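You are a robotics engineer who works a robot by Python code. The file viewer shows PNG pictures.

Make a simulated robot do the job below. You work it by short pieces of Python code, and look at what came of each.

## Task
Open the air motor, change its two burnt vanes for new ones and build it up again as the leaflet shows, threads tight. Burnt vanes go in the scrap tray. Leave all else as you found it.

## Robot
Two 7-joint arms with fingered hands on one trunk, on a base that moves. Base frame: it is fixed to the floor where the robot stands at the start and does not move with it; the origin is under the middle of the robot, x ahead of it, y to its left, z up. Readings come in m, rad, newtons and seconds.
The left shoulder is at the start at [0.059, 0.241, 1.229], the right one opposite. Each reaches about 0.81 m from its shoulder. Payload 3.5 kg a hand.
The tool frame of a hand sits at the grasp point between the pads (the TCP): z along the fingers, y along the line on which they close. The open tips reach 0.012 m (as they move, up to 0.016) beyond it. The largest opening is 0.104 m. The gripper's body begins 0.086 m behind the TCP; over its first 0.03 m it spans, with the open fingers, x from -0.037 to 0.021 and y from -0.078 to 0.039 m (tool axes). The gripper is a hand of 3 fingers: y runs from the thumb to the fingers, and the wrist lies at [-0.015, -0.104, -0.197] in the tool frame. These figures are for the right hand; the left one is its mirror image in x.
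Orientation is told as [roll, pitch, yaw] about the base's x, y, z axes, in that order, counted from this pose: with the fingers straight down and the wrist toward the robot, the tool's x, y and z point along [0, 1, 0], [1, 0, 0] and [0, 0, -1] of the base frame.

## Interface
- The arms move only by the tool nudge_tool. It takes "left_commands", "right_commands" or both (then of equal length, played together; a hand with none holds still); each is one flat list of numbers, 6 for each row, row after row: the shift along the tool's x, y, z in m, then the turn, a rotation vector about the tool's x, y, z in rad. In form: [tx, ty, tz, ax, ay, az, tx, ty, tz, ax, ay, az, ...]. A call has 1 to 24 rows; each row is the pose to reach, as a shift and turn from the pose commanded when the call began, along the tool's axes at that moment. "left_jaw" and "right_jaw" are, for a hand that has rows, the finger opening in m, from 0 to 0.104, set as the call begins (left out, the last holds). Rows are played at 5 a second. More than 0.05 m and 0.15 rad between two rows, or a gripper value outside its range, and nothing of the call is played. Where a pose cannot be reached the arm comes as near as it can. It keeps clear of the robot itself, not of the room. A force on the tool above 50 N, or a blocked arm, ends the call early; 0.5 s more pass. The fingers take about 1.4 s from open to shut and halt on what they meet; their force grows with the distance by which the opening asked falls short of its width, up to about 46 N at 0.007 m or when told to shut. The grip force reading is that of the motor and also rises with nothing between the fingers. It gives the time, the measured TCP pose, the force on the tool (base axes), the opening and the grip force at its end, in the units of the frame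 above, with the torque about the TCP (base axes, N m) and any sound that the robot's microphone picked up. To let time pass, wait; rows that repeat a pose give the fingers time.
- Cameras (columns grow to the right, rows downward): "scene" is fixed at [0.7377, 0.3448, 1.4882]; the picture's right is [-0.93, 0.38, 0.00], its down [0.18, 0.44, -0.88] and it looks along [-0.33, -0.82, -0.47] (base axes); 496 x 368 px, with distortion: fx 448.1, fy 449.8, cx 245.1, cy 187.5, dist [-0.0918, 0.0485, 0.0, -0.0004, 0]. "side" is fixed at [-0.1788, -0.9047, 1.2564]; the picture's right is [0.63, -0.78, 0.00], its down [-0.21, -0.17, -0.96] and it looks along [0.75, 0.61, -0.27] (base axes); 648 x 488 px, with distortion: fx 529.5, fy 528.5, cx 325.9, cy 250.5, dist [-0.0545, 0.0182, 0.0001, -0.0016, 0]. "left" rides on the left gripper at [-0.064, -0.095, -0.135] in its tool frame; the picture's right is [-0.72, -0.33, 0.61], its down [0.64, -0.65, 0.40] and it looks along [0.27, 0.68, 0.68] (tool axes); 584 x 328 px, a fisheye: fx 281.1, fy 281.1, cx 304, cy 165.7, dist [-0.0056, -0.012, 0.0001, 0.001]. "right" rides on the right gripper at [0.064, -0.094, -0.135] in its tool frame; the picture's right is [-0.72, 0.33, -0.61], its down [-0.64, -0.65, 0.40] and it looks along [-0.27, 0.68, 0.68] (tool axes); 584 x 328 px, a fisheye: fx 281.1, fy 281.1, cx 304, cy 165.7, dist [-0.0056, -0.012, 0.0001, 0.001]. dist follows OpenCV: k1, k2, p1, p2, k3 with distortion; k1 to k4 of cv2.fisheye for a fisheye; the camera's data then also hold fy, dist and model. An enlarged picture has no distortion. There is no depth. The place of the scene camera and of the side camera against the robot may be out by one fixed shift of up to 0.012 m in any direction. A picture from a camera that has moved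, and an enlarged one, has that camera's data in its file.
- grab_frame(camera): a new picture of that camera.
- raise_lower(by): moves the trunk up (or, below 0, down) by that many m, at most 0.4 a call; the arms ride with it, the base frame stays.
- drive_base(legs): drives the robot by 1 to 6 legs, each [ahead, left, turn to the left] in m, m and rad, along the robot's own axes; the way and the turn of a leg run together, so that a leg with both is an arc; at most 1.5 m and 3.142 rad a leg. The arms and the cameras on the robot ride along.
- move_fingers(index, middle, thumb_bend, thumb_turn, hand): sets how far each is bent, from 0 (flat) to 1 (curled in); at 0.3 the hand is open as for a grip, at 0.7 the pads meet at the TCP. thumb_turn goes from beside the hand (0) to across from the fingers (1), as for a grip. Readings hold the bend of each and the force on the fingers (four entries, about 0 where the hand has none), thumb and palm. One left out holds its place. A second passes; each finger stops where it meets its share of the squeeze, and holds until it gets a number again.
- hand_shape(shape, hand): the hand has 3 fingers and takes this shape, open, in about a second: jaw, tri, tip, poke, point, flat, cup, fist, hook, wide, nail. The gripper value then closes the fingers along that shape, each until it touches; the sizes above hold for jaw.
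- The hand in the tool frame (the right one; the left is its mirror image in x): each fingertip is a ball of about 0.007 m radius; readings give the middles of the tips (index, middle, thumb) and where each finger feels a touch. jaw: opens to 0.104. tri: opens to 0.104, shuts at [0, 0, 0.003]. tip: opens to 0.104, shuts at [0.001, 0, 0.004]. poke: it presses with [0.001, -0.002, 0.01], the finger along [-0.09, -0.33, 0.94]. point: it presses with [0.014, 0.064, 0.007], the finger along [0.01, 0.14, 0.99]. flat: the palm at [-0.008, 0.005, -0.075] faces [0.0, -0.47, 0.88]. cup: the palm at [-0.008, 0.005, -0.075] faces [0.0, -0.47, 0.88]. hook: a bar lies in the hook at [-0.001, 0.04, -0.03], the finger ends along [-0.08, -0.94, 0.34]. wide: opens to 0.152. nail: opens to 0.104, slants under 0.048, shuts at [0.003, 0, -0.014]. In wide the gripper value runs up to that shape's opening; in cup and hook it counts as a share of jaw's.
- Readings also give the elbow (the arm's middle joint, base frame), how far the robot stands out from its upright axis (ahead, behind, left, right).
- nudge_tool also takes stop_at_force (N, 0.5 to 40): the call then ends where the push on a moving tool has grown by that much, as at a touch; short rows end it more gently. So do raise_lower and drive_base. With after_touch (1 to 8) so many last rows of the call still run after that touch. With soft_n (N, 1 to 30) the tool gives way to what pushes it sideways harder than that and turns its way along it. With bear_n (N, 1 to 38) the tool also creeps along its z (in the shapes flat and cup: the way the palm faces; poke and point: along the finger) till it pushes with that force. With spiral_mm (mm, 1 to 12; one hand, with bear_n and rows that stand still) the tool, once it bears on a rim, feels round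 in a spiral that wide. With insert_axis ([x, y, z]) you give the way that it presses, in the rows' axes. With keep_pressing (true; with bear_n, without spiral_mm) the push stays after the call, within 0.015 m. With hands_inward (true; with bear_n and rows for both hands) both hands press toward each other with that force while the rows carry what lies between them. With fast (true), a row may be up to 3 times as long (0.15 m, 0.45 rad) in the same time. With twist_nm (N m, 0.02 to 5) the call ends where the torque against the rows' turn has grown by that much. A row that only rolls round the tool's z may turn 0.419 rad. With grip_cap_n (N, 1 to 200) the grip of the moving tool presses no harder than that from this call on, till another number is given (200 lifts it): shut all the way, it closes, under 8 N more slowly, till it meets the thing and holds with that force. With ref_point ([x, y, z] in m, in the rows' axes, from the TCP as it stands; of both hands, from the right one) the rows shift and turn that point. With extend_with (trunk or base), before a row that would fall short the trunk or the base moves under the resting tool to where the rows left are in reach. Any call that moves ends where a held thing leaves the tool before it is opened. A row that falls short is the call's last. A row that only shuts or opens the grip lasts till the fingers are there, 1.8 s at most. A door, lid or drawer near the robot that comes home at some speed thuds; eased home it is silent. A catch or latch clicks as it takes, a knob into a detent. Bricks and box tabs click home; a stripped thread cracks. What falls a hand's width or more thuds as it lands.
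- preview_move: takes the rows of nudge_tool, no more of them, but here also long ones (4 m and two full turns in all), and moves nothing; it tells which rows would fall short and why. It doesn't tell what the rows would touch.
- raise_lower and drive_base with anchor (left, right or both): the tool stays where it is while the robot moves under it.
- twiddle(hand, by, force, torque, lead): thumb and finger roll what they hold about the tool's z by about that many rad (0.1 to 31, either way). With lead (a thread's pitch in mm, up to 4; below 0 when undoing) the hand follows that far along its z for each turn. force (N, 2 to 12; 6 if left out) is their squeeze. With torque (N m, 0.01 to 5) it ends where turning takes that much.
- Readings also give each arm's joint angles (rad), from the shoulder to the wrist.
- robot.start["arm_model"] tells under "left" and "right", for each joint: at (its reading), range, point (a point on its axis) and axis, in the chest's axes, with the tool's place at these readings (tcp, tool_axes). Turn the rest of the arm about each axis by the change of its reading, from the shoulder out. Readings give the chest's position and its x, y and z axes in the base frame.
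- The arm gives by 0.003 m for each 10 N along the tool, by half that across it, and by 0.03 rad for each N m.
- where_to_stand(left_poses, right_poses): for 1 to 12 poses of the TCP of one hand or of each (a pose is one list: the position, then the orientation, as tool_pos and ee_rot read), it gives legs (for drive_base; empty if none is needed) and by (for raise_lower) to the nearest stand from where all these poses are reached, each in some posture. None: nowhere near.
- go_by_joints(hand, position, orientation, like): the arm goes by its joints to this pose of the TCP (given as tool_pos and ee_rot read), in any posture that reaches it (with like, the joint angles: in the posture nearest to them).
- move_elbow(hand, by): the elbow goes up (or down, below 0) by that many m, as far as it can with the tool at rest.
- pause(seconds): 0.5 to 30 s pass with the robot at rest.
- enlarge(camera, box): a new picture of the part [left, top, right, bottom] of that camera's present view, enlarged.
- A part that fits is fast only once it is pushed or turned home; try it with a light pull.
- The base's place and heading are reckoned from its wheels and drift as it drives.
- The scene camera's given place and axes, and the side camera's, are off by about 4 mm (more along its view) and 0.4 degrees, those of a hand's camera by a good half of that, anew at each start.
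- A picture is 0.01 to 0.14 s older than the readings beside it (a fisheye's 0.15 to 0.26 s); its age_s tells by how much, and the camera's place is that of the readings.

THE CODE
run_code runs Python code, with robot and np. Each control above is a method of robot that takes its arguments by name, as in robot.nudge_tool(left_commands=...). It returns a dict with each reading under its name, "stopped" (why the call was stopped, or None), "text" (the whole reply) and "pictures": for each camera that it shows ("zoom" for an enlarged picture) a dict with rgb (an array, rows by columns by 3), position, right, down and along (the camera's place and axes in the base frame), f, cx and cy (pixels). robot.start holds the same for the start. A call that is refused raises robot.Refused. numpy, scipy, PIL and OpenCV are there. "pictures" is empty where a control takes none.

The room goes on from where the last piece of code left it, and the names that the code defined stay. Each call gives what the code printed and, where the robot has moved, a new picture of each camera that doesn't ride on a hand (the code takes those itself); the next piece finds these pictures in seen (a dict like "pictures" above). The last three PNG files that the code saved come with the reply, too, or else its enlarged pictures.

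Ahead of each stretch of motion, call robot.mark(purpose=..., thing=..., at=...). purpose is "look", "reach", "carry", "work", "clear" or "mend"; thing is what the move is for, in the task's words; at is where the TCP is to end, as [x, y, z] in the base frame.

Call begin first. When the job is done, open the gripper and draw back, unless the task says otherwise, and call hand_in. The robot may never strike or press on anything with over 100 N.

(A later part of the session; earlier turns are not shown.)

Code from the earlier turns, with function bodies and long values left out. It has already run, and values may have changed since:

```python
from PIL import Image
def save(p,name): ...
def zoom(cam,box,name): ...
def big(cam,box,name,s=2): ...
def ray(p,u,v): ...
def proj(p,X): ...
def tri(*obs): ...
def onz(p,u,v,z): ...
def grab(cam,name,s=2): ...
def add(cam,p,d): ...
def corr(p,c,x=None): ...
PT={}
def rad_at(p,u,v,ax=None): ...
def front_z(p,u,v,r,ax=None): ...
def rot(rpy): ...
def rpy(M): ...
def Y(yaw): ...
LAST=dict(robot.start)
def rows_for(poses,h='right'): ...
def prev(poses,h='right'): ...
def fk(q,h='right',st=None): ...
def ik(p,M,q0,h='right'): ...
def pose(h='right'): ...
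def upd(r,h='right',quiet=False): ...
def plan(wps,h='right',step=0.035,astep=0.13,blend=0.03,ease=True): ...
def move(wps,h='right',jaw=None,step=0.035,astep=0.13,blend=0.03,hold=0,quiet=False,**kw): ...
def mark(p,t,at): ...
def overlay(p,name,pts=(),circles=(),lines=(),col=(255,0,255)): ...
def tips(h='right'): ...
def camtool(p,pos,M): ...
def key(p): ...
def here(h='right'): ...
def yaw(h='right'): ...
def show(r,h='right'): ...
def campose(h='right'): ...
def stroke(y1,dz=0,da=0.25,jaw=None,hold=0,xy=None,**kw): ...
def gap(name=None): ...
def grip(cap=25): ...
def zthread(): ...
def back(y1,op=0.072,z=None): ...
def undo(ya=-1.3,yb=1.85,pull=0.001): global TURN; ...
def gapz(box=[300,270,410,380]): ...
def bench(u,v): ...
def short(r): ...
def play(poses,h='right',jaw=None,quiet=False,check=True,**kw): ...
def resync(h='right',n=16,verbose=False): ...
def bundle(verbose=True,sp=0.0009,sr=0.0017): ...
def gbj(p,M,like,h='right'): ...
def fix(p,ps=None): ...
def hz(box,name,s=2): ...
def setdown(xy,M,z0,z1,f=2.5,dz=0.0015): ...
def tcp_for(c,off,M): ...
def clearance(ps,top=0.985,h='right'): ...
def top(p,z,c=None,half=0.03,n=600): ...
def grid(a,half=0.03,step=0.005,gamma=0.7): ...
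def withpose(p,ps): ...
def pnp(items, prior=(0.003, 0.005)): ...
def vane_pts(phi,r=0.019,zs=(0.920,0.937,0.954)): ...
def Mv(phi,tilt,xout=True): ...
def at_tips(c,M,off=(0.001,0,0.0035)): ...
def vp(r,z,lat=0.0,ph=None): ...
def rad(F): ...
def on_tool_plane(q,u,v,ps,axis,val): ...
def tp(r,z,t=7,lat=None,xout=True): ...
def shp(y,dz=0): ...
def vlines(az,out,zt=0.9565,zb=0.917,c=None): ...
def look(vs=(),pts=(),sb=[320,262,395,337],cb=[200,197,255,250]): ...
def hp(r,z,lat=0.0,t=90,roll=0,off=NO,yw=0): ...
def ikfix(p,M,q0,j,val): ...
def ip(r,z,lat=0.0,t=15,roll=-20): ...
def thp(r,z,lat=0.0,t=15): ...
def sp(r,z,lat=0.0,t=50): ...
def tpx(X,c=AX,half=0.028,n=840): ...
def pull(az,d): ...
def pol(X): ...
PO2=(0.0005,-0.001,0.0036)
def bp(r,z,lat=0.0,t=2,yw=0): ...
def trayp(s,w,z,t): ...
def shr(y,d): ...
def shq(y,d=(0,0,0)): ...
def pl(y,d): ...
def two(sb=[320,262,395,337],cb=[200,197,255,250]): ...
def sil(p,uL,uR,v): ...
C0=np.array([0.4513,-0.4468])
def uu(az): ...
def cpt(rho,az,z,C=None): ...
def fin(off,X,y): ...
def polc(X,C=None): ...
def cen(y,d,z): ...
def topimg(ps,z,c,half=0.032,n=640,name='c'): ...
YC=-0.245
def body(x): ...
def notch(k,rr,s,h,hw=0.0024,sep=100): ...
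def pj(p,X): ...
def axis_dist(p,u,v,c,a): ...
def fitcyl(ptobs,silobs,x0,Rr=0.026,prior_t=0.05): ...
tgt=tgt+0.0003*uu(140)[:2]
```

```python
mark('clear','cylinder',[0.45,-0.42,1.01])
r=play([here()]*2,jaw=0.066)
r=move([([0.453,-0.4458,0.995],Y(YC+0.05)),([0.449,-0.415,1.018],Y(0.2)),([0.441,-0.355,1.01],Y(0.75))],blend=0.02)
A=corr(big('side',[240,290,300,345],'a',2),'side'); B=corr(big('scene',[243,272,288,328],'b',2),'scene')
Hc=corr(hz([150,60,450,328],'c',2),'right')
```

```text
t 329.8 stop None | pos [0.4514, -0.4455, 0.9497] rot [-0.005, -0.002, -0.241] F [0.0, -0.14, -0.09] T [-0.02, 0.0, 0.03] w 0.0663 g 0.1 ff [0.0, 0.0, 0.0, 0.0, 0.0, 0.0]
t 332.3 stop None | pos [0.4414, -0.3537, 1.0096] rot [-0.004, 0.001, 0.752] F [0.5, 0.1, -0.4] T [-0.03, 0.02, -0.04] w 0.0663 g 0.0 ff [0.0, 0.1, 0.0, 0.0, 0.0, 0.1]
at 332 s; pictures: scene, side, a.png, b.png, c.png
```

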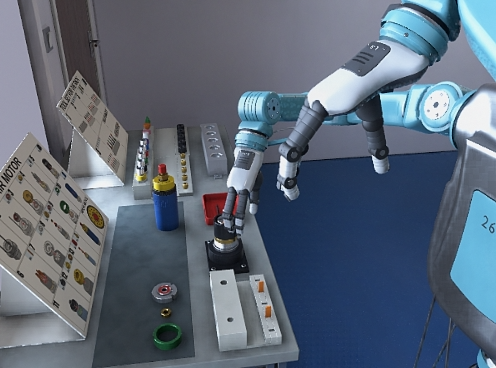

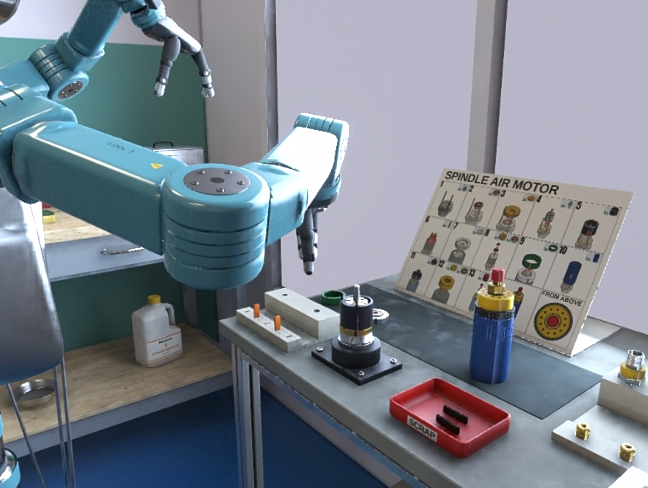

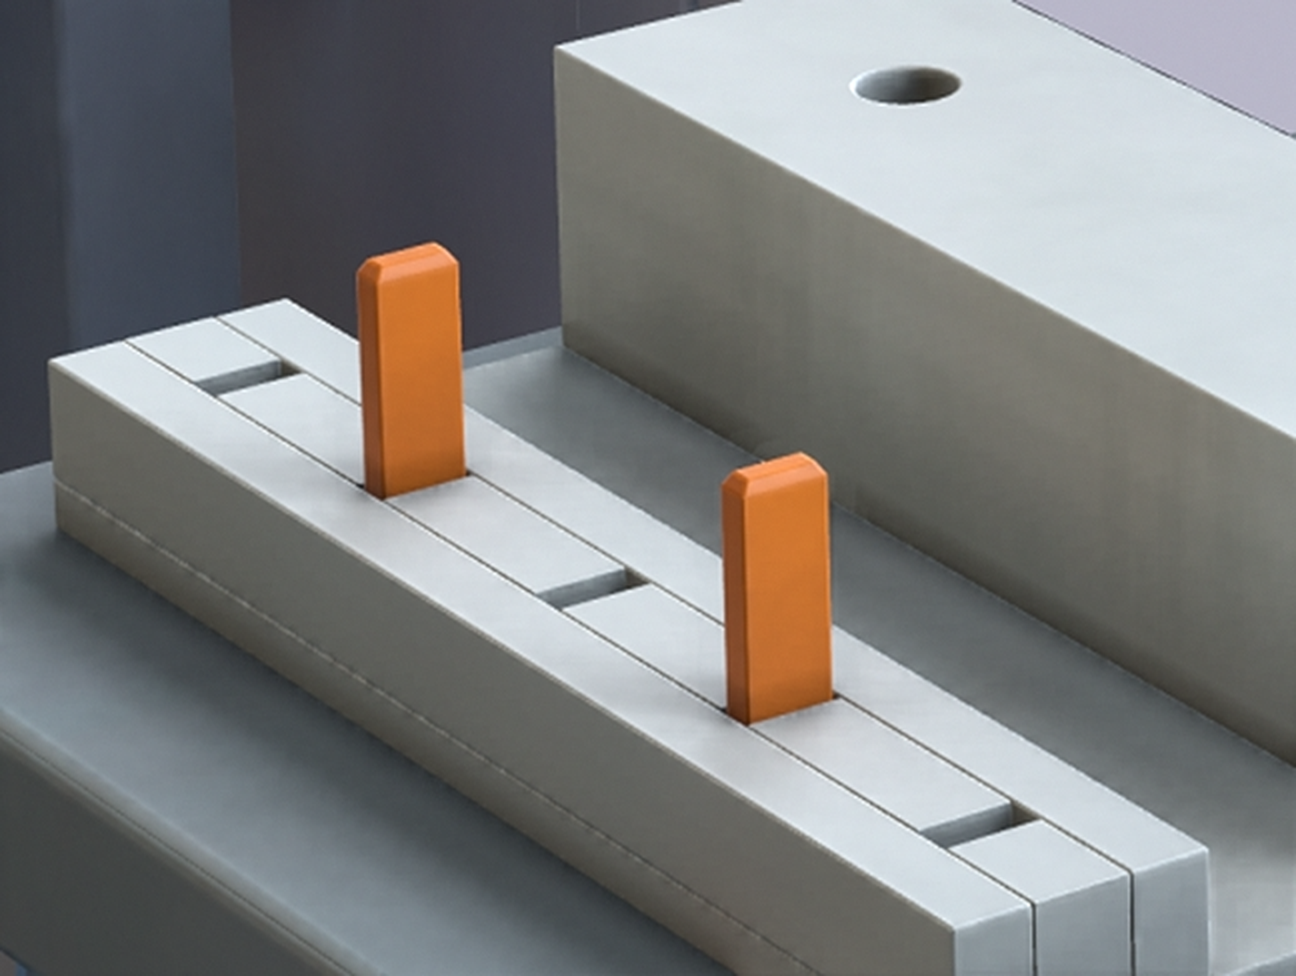

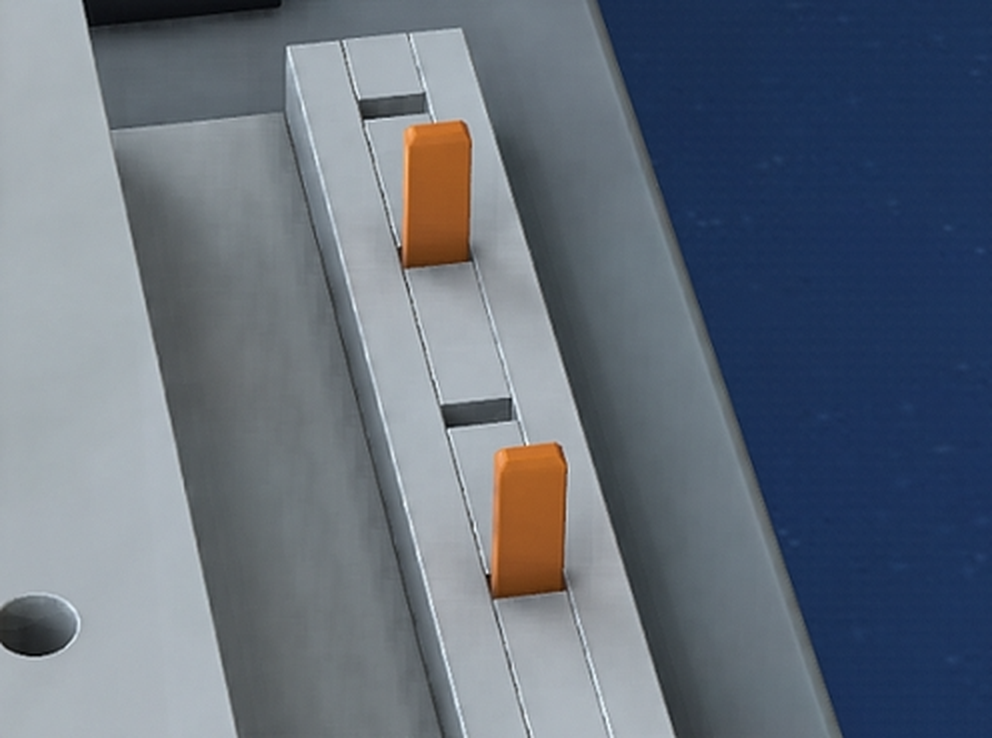

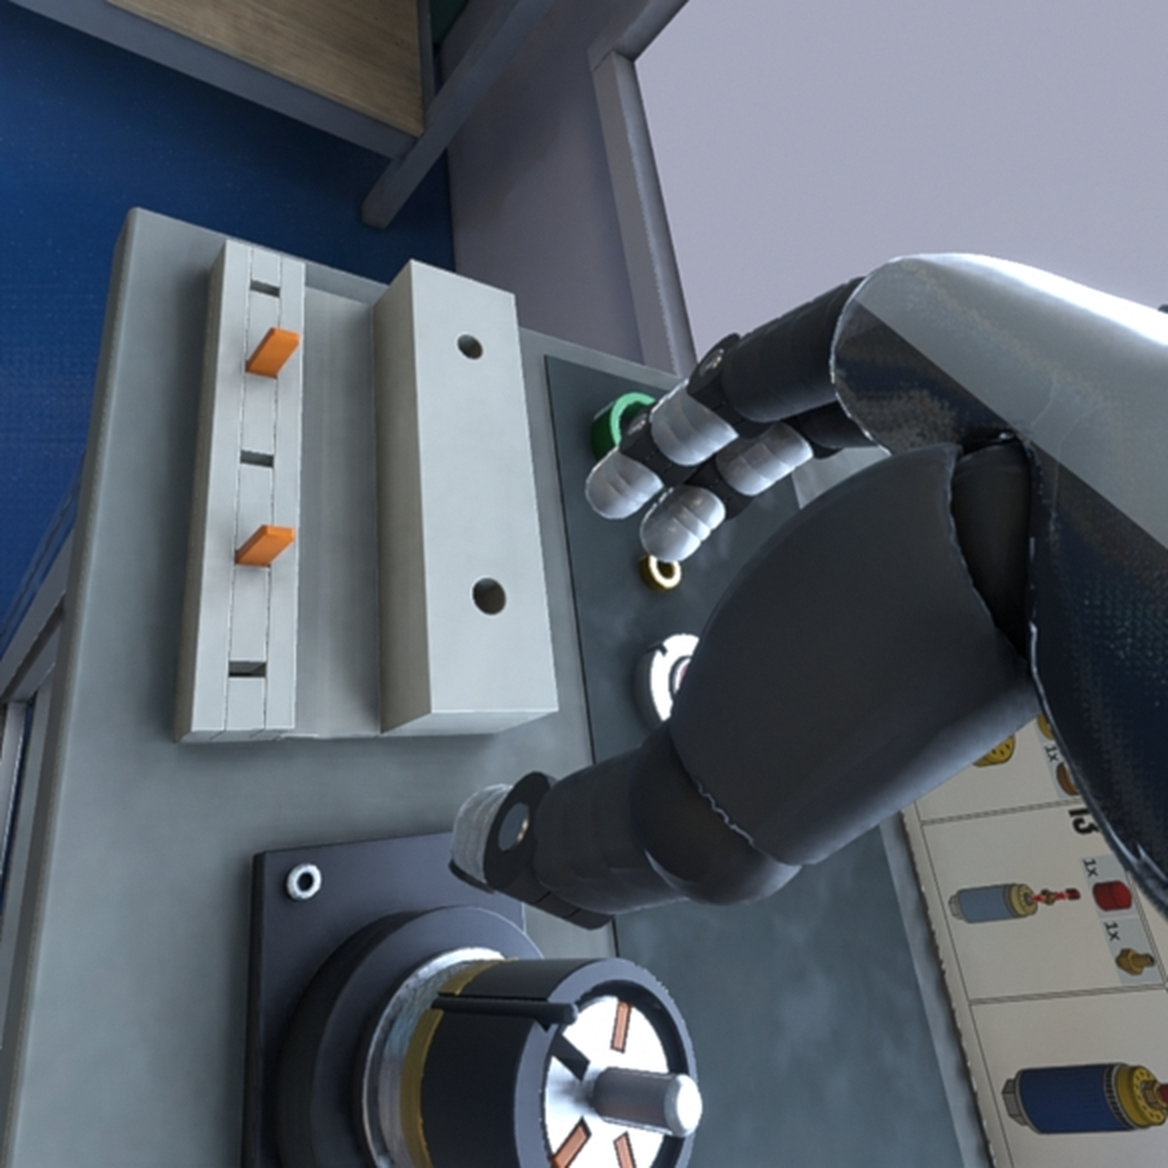

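```python
vA,eA=tri((A,405,251),(B,530,448)); vB,eB=tri((A,772,461),(B,437,126)); print(vA,eA,vB,eB,PT['vA'],PT['vB'])
print('base B',tri((A,748,724),(B,471,250)),tri((A,833,700),(B,402,254)))
YV=1.339
def tipp(X,y,M=None):
    M=Y(y) if M is None else M
    return (np.asarray(X,float)-M@np.array(PO2),M)
wps=[tipp(vB+[0.002,-0.012,0.06],1.25),tipp(vB+[0,0,0.03],YV),tipp(vB+[0,0,0.014],YV)]
ps=plan(wps); print(prev(ps)['text'][:100]); print(clearance(ps+[tipp(vB+[0,0,-0.005],YV)]))
mark('reach','new vane',list(tipp(vB+[0,0,-0.005],YV)[0]))
r=upd(robot.hand_shape(shape='tip',hand='right'))
r=move(wps,jaw=0.016,grip_cap_n=5,blend=0.015)
print(tips())
A=corr(big('side',[250,280,310,340],'a',2),'side'); B=corr(big('scene',[235,245,285,305],'b',2),'scene')
```

```text
[ 0.4496 -0.219   0.8949] [0.0002, 0.0002] [ 0.433 -0.289  0.895] [0.0001, 0.0001] [ 0.4495 -0.2191  0.8948] [ 0.4328 -0.2895  0.895 ]
base B (array([ 0.4274, -0.2892,  0.8682]), [0.0008, 0.0008]) (array([ 0.4376, -0.2919,  0.8683]), [0.0002, 0.0002])
every row is in reach
right fingertips at the last pose, as now bent (base frame): [[0.437, -0.248, 
[0.0602 0.0863 0.0476]
t 333.2 stop None | pos [0.4415, -0.3538, 1.0094] rot [-0.002, -0.001, 0.751] F [-0.5, 0.5, -0.5] T [0.01, 0.0, 0.0] w 0.098 g 0.1 ff [0.1, 0.1, 0.0, 0.0, 0.1, 0.1]
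t 335.2 stop None | pos [0.4334, -0.2891, 0.9118] rot [-0.002, -0.001, 1.339] F [-0.1, -0.6, -0.2] T [0.01, 0.01, 0.0] w 0.0203 g 0.1 ff [0.0, 0.0, 0.0, 0.1, 0.0, 0.0]
[[ 0.4355 -0.2762  0.9092]
 [ 0.4411 -0.2946  0.9591]
 [ 0.4294 -0.3065  0.9087]]
at 335 s; pictures: scene, side, a.png, b.png
```

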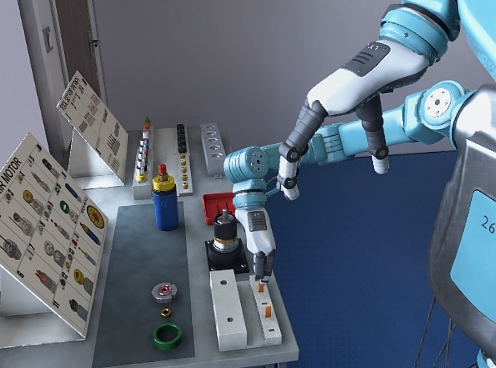

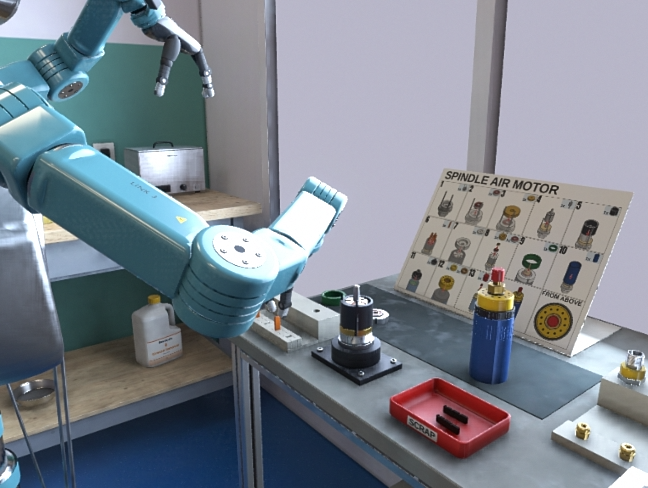

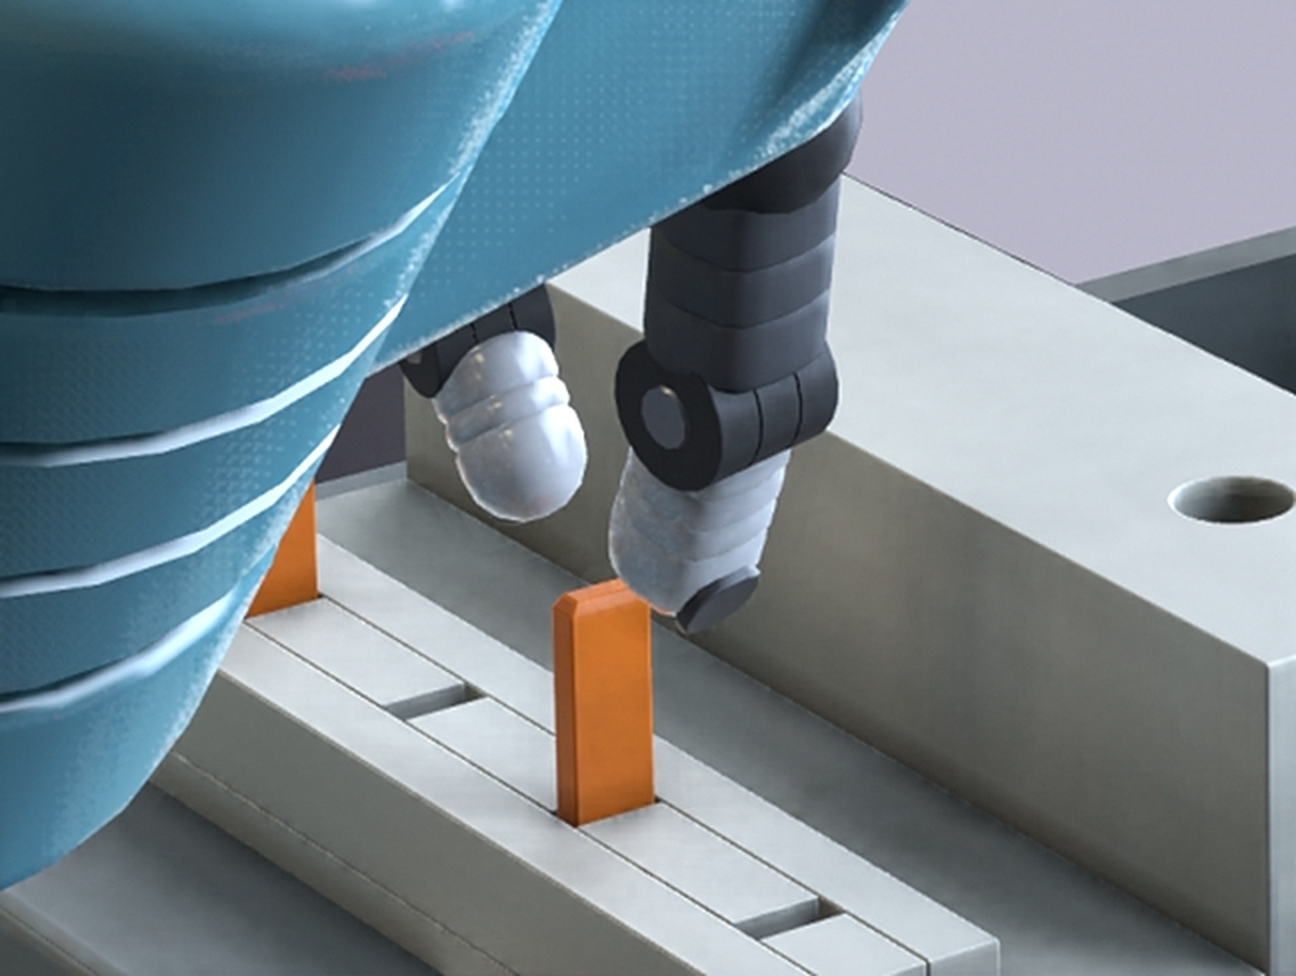

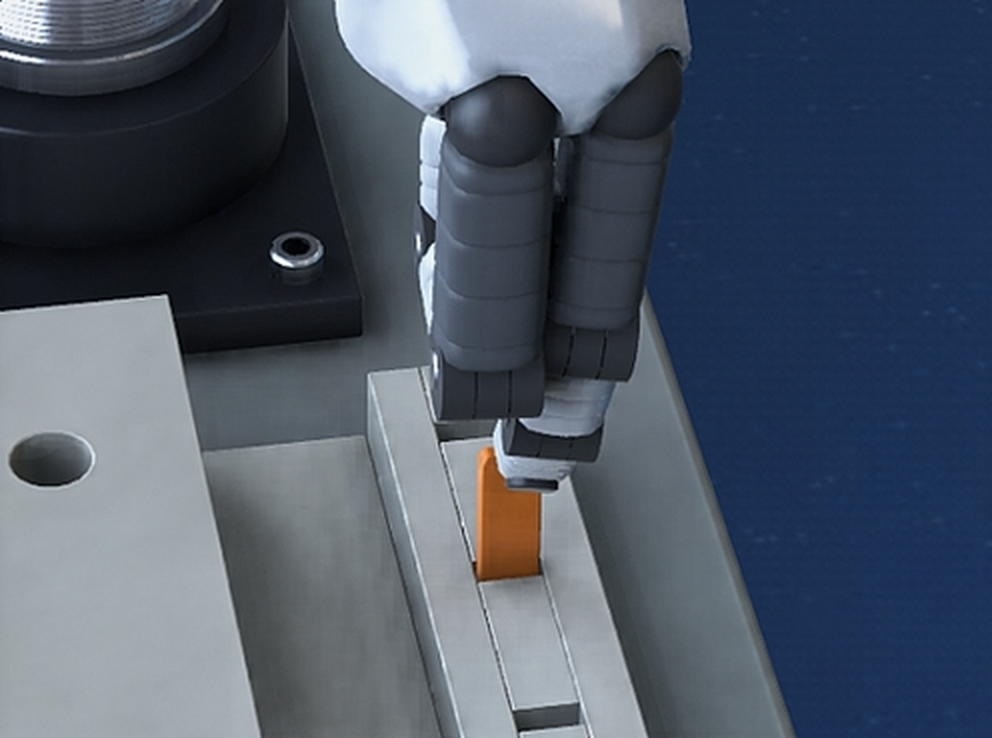

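```python
print(r['right_elbow'])
T=tips()
print('side',pj(A,T[0]),pj(A,T[2]),'scene',pj(B,T[0]),pj(B,T[2]))
print('index true',tri((A,523,458),(B,533,452)), T[0])
ps=[tipp(vB+[0,0,z],YV) for z in (0.006,-0.001,-0.005)]
print(clearance(ps))
q=LAST['right_joint angles'] if 'right_joint angles' in LAST else r['right_joint angles']
print(q)
```

```text
[0.1585, -0.4868, 1.0759]
side [529.3052 427.9234] [691.5157 515.9276] scene [529.2185 431.8434] [487.7259 315.5793]
index true (array([ 0.4352, -0.2754,  0.9056]), [0.0, 0.0]) [ 0.4355 -0.2762  0.9092]
[0.0602 0.0863 0.0476]
[0.564, 0.986, -0.454, 1.775, 1.583, -1.333, -0.934]
at 335 s; pictures: none, as the robot has not moved
```

```python
r=play([tipp(vB+[0,0,z],YV) for z in (0.006,0.0,-0.0025)],jaw=0.012)
A=corr(big('side',[255,295,305,340],'a',1),'side'); B=corr(big('scene',[240,260,280,305],'b',2),'scene')
Hc=corr(hz([250,150,350,250],'c',1),'right')
print(tips())
```

```text
t 336.3 stop None | pos [0.4324, -0.2881, 0.896] rot [0.0, -0.002, 1.336] F [0.9, 0.2, 0.3] T [0.0, 0.02, -0.02] w 0.013 g 0.1 ff [0.0, 0.1, 0.0, 0.1, 0.0, 0.1]
[[ 0.4352 -0.277   0.893 ]
 [ 0.4401 -0.2943  0.9437]
 [ 0.4303 -0.2999  0.8932]]
at 336 s; pictures: scene, side, a.png, b.png, c.png
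```

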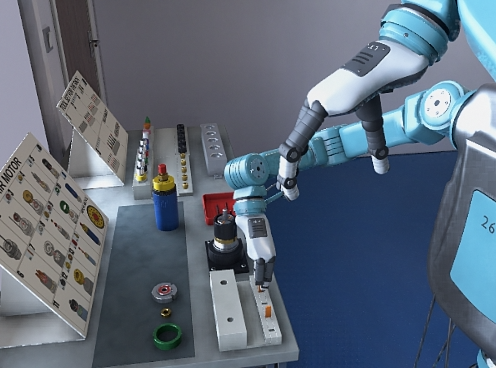

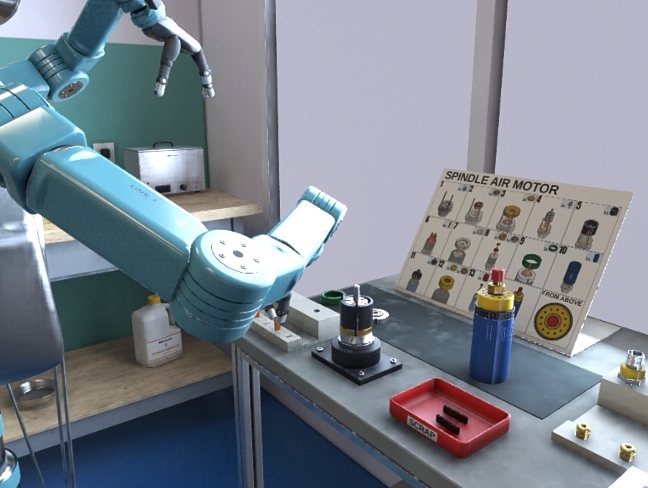

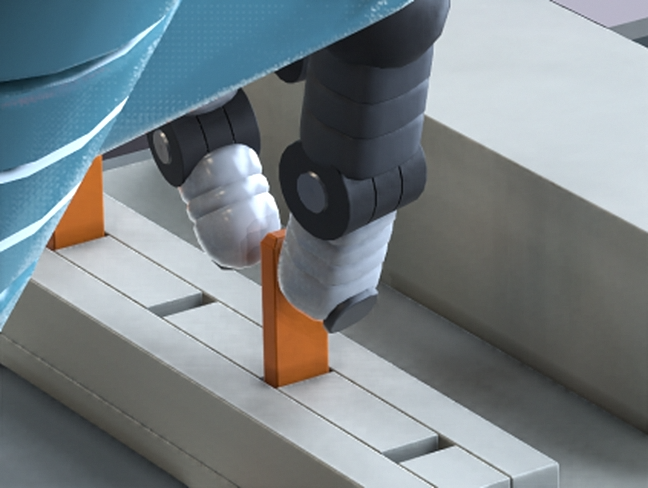

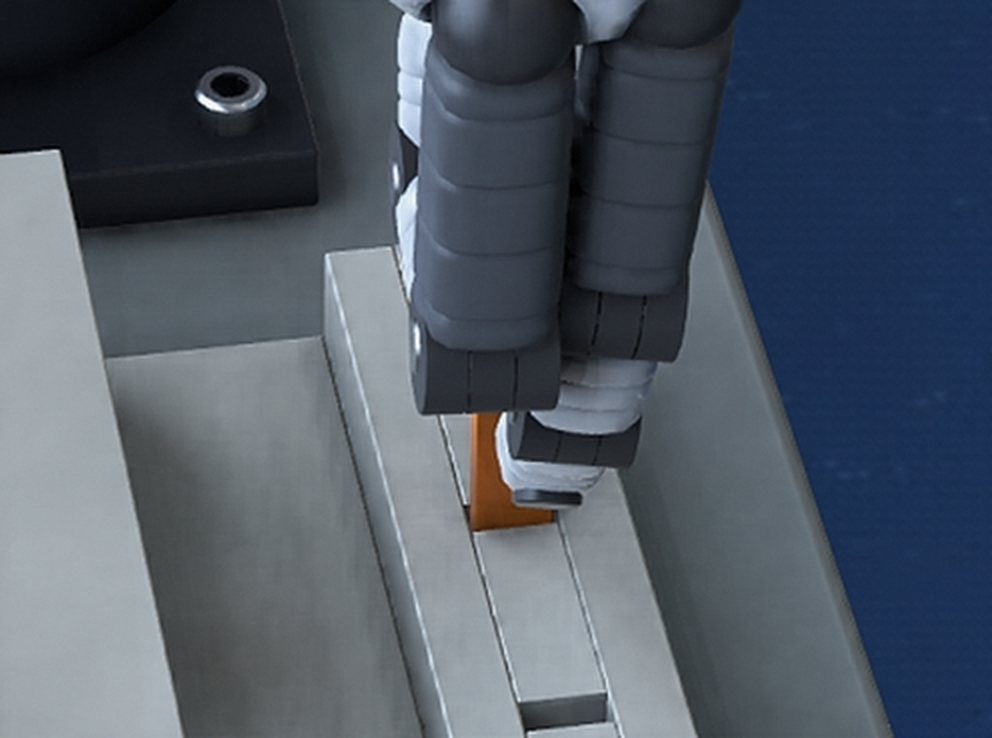

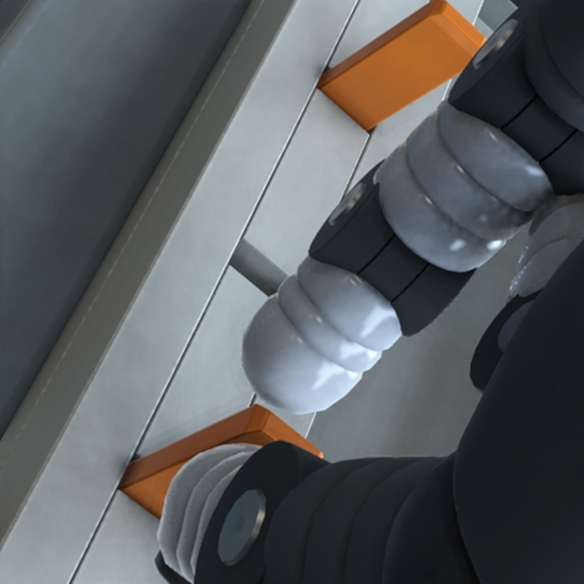

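```python
Xi,e=tri((A,241,231),(B,550,447)); print(Xi,e,(Xi-vB)@Y(YV))
Xt=onz(A,319,277,Xi[2]); print(Xt,(Xt-vB)@Y(YV))
print((tips()-vB)@Y(YV))
```

```text
[ 0.434  -0.2761  0.8905] [0.0001, 0.0001] [0.0021 0.0128 0.0045]
[ 0.4285 -0.2994  0.8905] [ 0.0021 -0.0111  0.0045]
[[ 0.0007  0.0122  0.002 ]
 [-0.0081 -0.0036 -0.0487]
 [ 0.0002 -0.0112  0.0018]]
at 336 s; pictures: none, as the robot has not moved
```

```python
p_,M_=here(); p_=p_+M_@np.array([-0.0018,-0.0010,0.0008])
r=play([(p_,M_)],jaw=0.012)
r=play([(p_,M_)]*3,jaw=0,grip_cap_n=6)
A=corr(big('side',[255,295,305,340],'a',1),'side'); B=corr(big('scene',[240,260,280,305],'b',2),'scene')
Hc=corr(hz([250,150,350,250],'c',1),'right')
print((tips()-vB)@Y(YV))
```

```text
t 336.8 stop None | pos [0.4328, -0.2893, 0.896] rot [0.0, -0.002, 1.336] F [0.8, 0.6, -0.1] T [-0.02, -0.01, -0.02] w 0.0142 g 0.0 ff [0.0, 0.1, 0.0, 0.0, 0.1, 0.0]
t 338.6 stop None | pos [0.4328, -0.2893, 0.8962] rot [0.0, -0.002, 1.336] F [0.04, 0.14, 0.46] T [0.0, -0.01, -0.01] w 0.0006 g 5.8 ff [5.1, 0.0, 0.1, 0.0, 4.9, 0.0]
    {'right_touch': [[0.0013, 0.0038, 0.0037], None, [-0.0003, -0.0013, 0.0036]]}
[[ 0.0013  0.008   0.0029]
 [-0.0092 -0.0047 -0.0559]
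 [ 0.0005 -0.0063  0.002 ]]
at 339 s; pictures: scene, side, a.png, b.png, c.png
```

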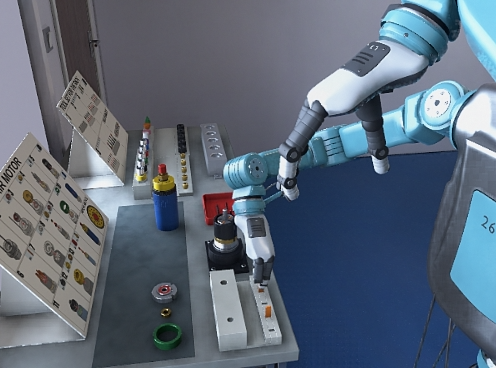

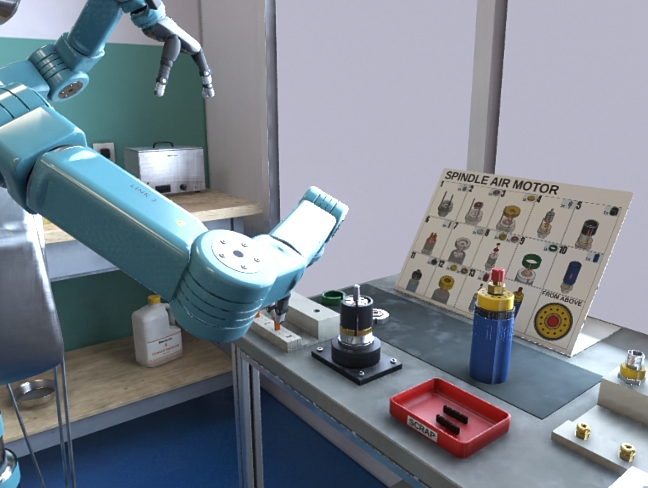

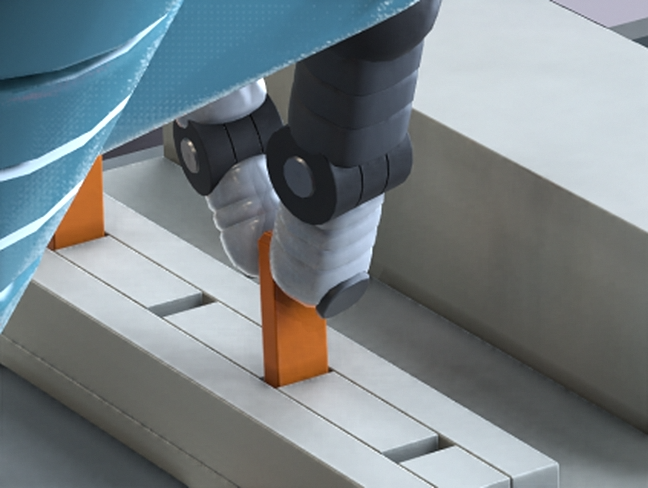

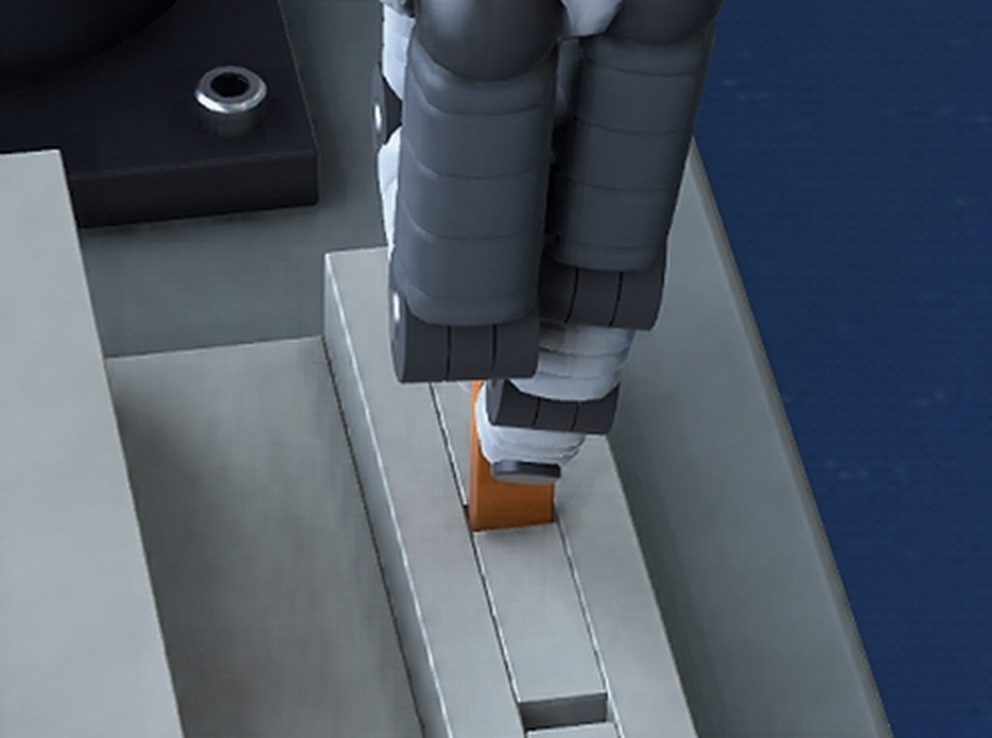

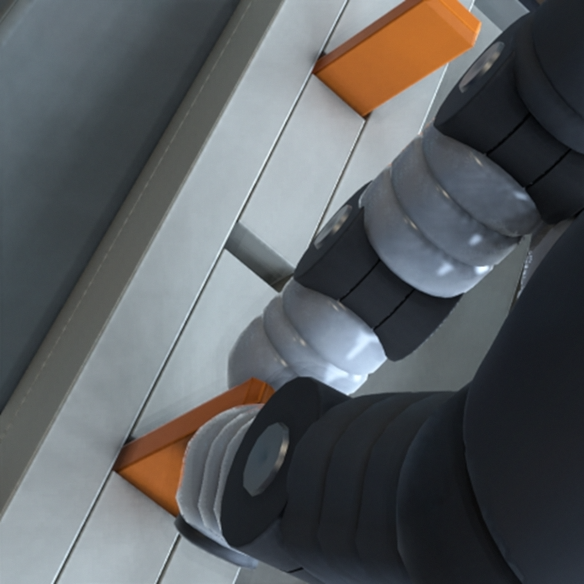

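```python
A=corr(big('side',[338,282,376,312],'a',2),'side'); B=corr(big('scene',[210,206,240,230],'b',2),'scene')
ims=[top(p,0.957,c=C0,half=0.03,n=720) for p in (A,B)]
Image.fromarray(np.hstack(ims)).save('c.png')
```

```text
at 339 s; pictures: a.png, b.png, c.png
```

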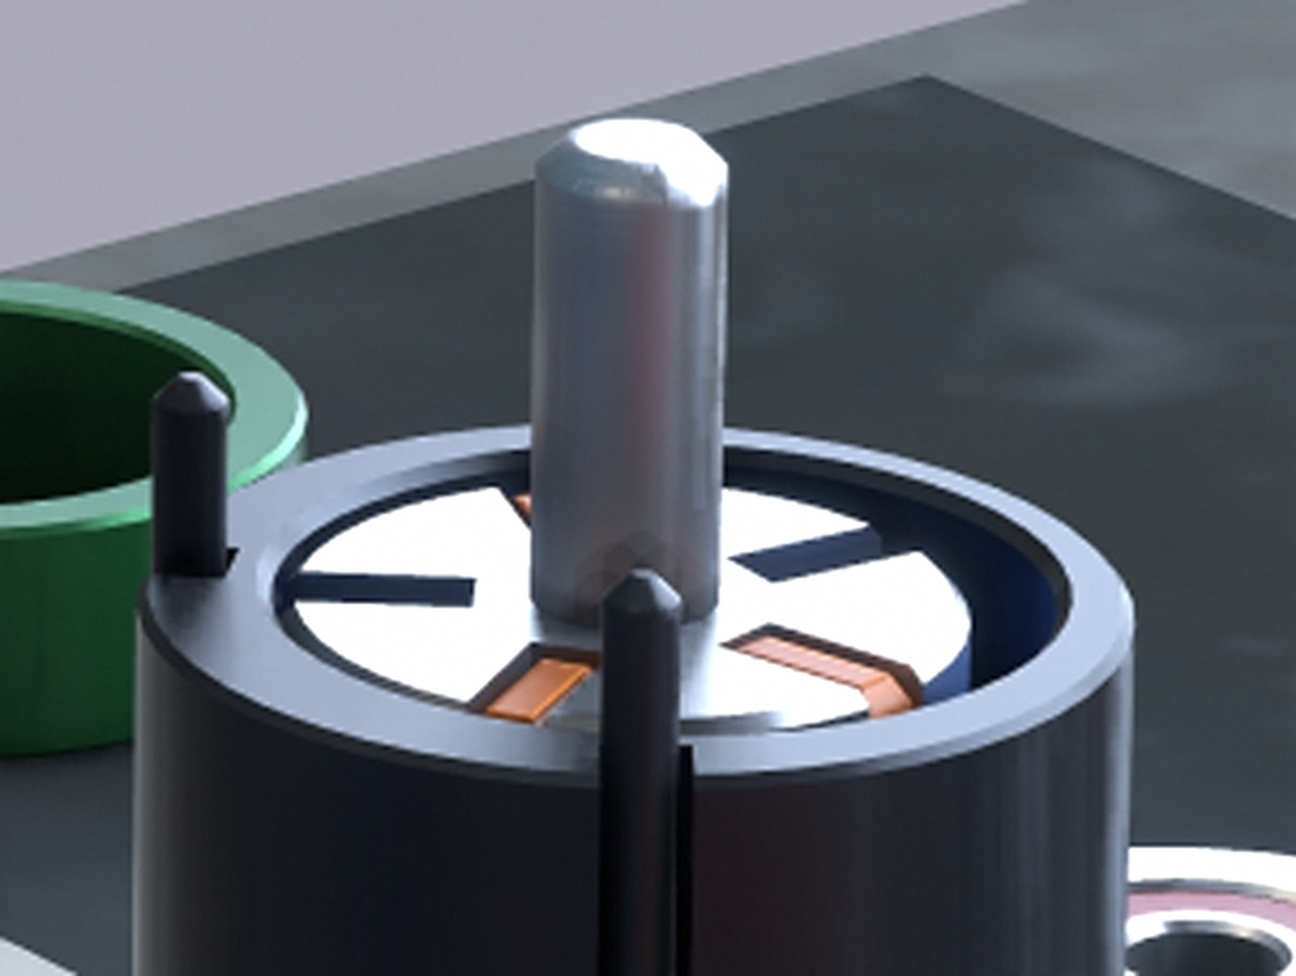

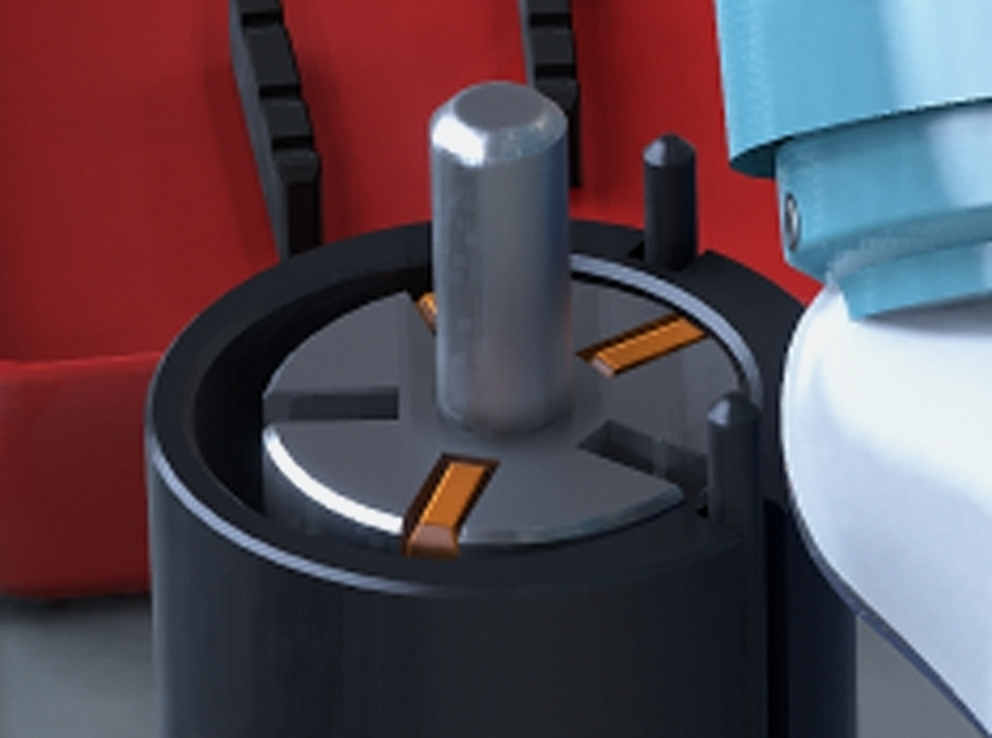

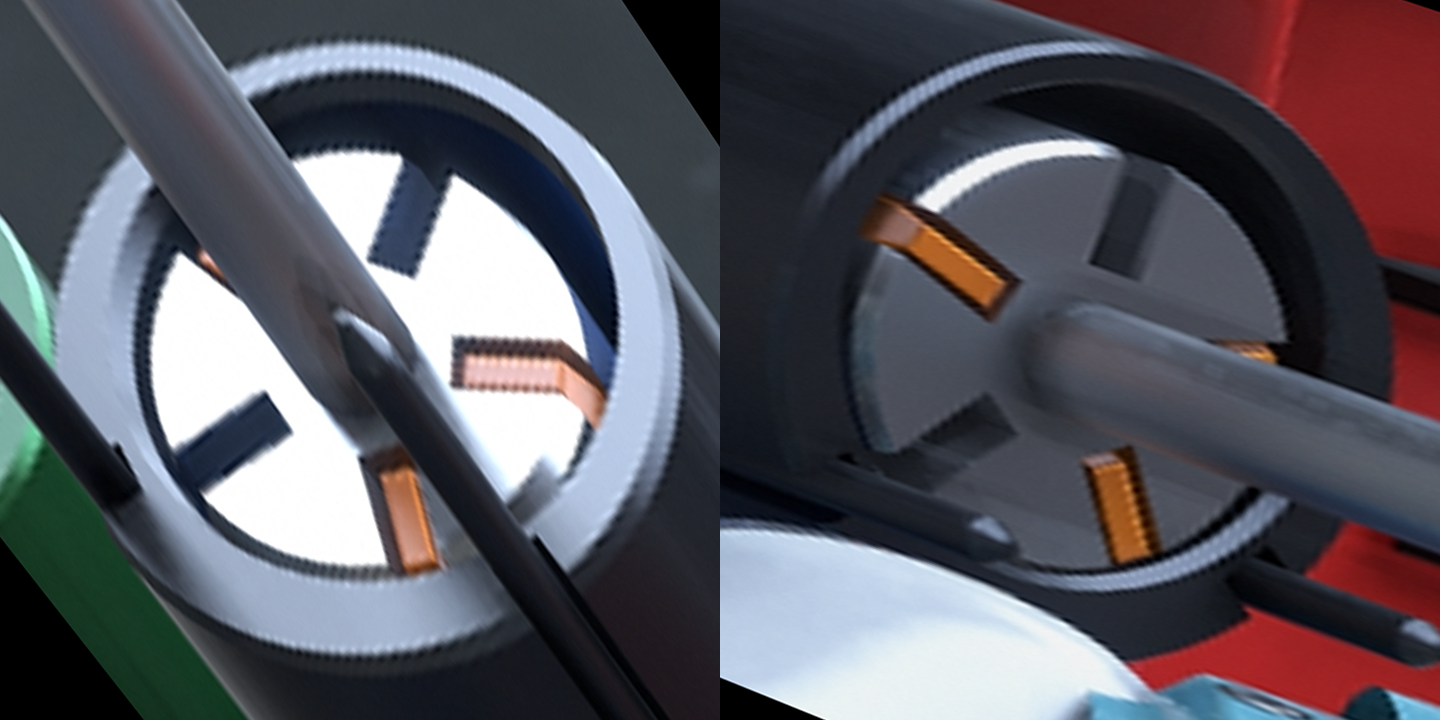

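```python
S1in=np.array([0.45876,-0.44947,0.957]); AZ1=341.5
S2in=np.array([C0[0]+(360-411.5)/12000,C0[1]+(360-282)/12000,0.957]); AZ2=124.3
T1=S1in+0.0068*uu(AZ1); Y1=np.radians(AZ1-270)
print(T1,Y1,S2in)
mark('carry','new vane',list(tipp(T1+[0,0,0.012],Y1)[0]))
p_,M_=here()
r=play([(p_+[0,0,dz],M_) for dz in (0.004,0.010,0.018)],stop_at_force=4)
wps=[(p_+[0.001,-0.002,0.045],M_),tipp([0.452,-0.35,1.012],1.30),tipp([0.467,-0.41,1.018],1.26),tipp(T1+[0,0,0.057],Y1),tipp(T1+[0,0,0.0435],Y1)]
r=move(wps,blend=0.015)
A=corr(big('side',[338,262,386,312],'a',2),'side'); B=corr(big('scene',[202,190,242,230],'b',2),'scene')
Hc=corr(hz([200,150,320,270],'c',2),'right')
```

```text
[ 0.4652 -0.4516  0.957 ] 1.2479104151759457 [ 0.447  -0.4403  0.957 ]
t 339.8 stop None | pos [0.4346, -0.2888, 0.9143] rot [-0.002, -0.002, 1.336] F [0.5, 0.6, -0.2] T [0.02, 0.01, 0.01] w 0.0006 g 6.1 ff [5.1, 0.1, 0.0, 0.0, 5.0, 0.0]
    {'right_touch': [[0.0003, 0.0037, 0.0032], None, [-0.0003, -0.0017, 0.0023]]}
t 341.8 stop None | pos [0.4639, -0.4528, 1.0038] rot [0.005, 0.005, 1.252] F [-0.2, -0.2, -0.6] T [-0.04, 0.02, 0.02] w 0.0006 g 6.1 ff [5.0, 0.0, 0.1, 0.1, 4.9, 0.1]
    {'right_touch': [[0.0017, 0.0032, 0.0034], None, [-0.0001, -0.0007, 0.0028]]}
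at 342 s; pictures: scene, side, a.png, b.png, c.png
```

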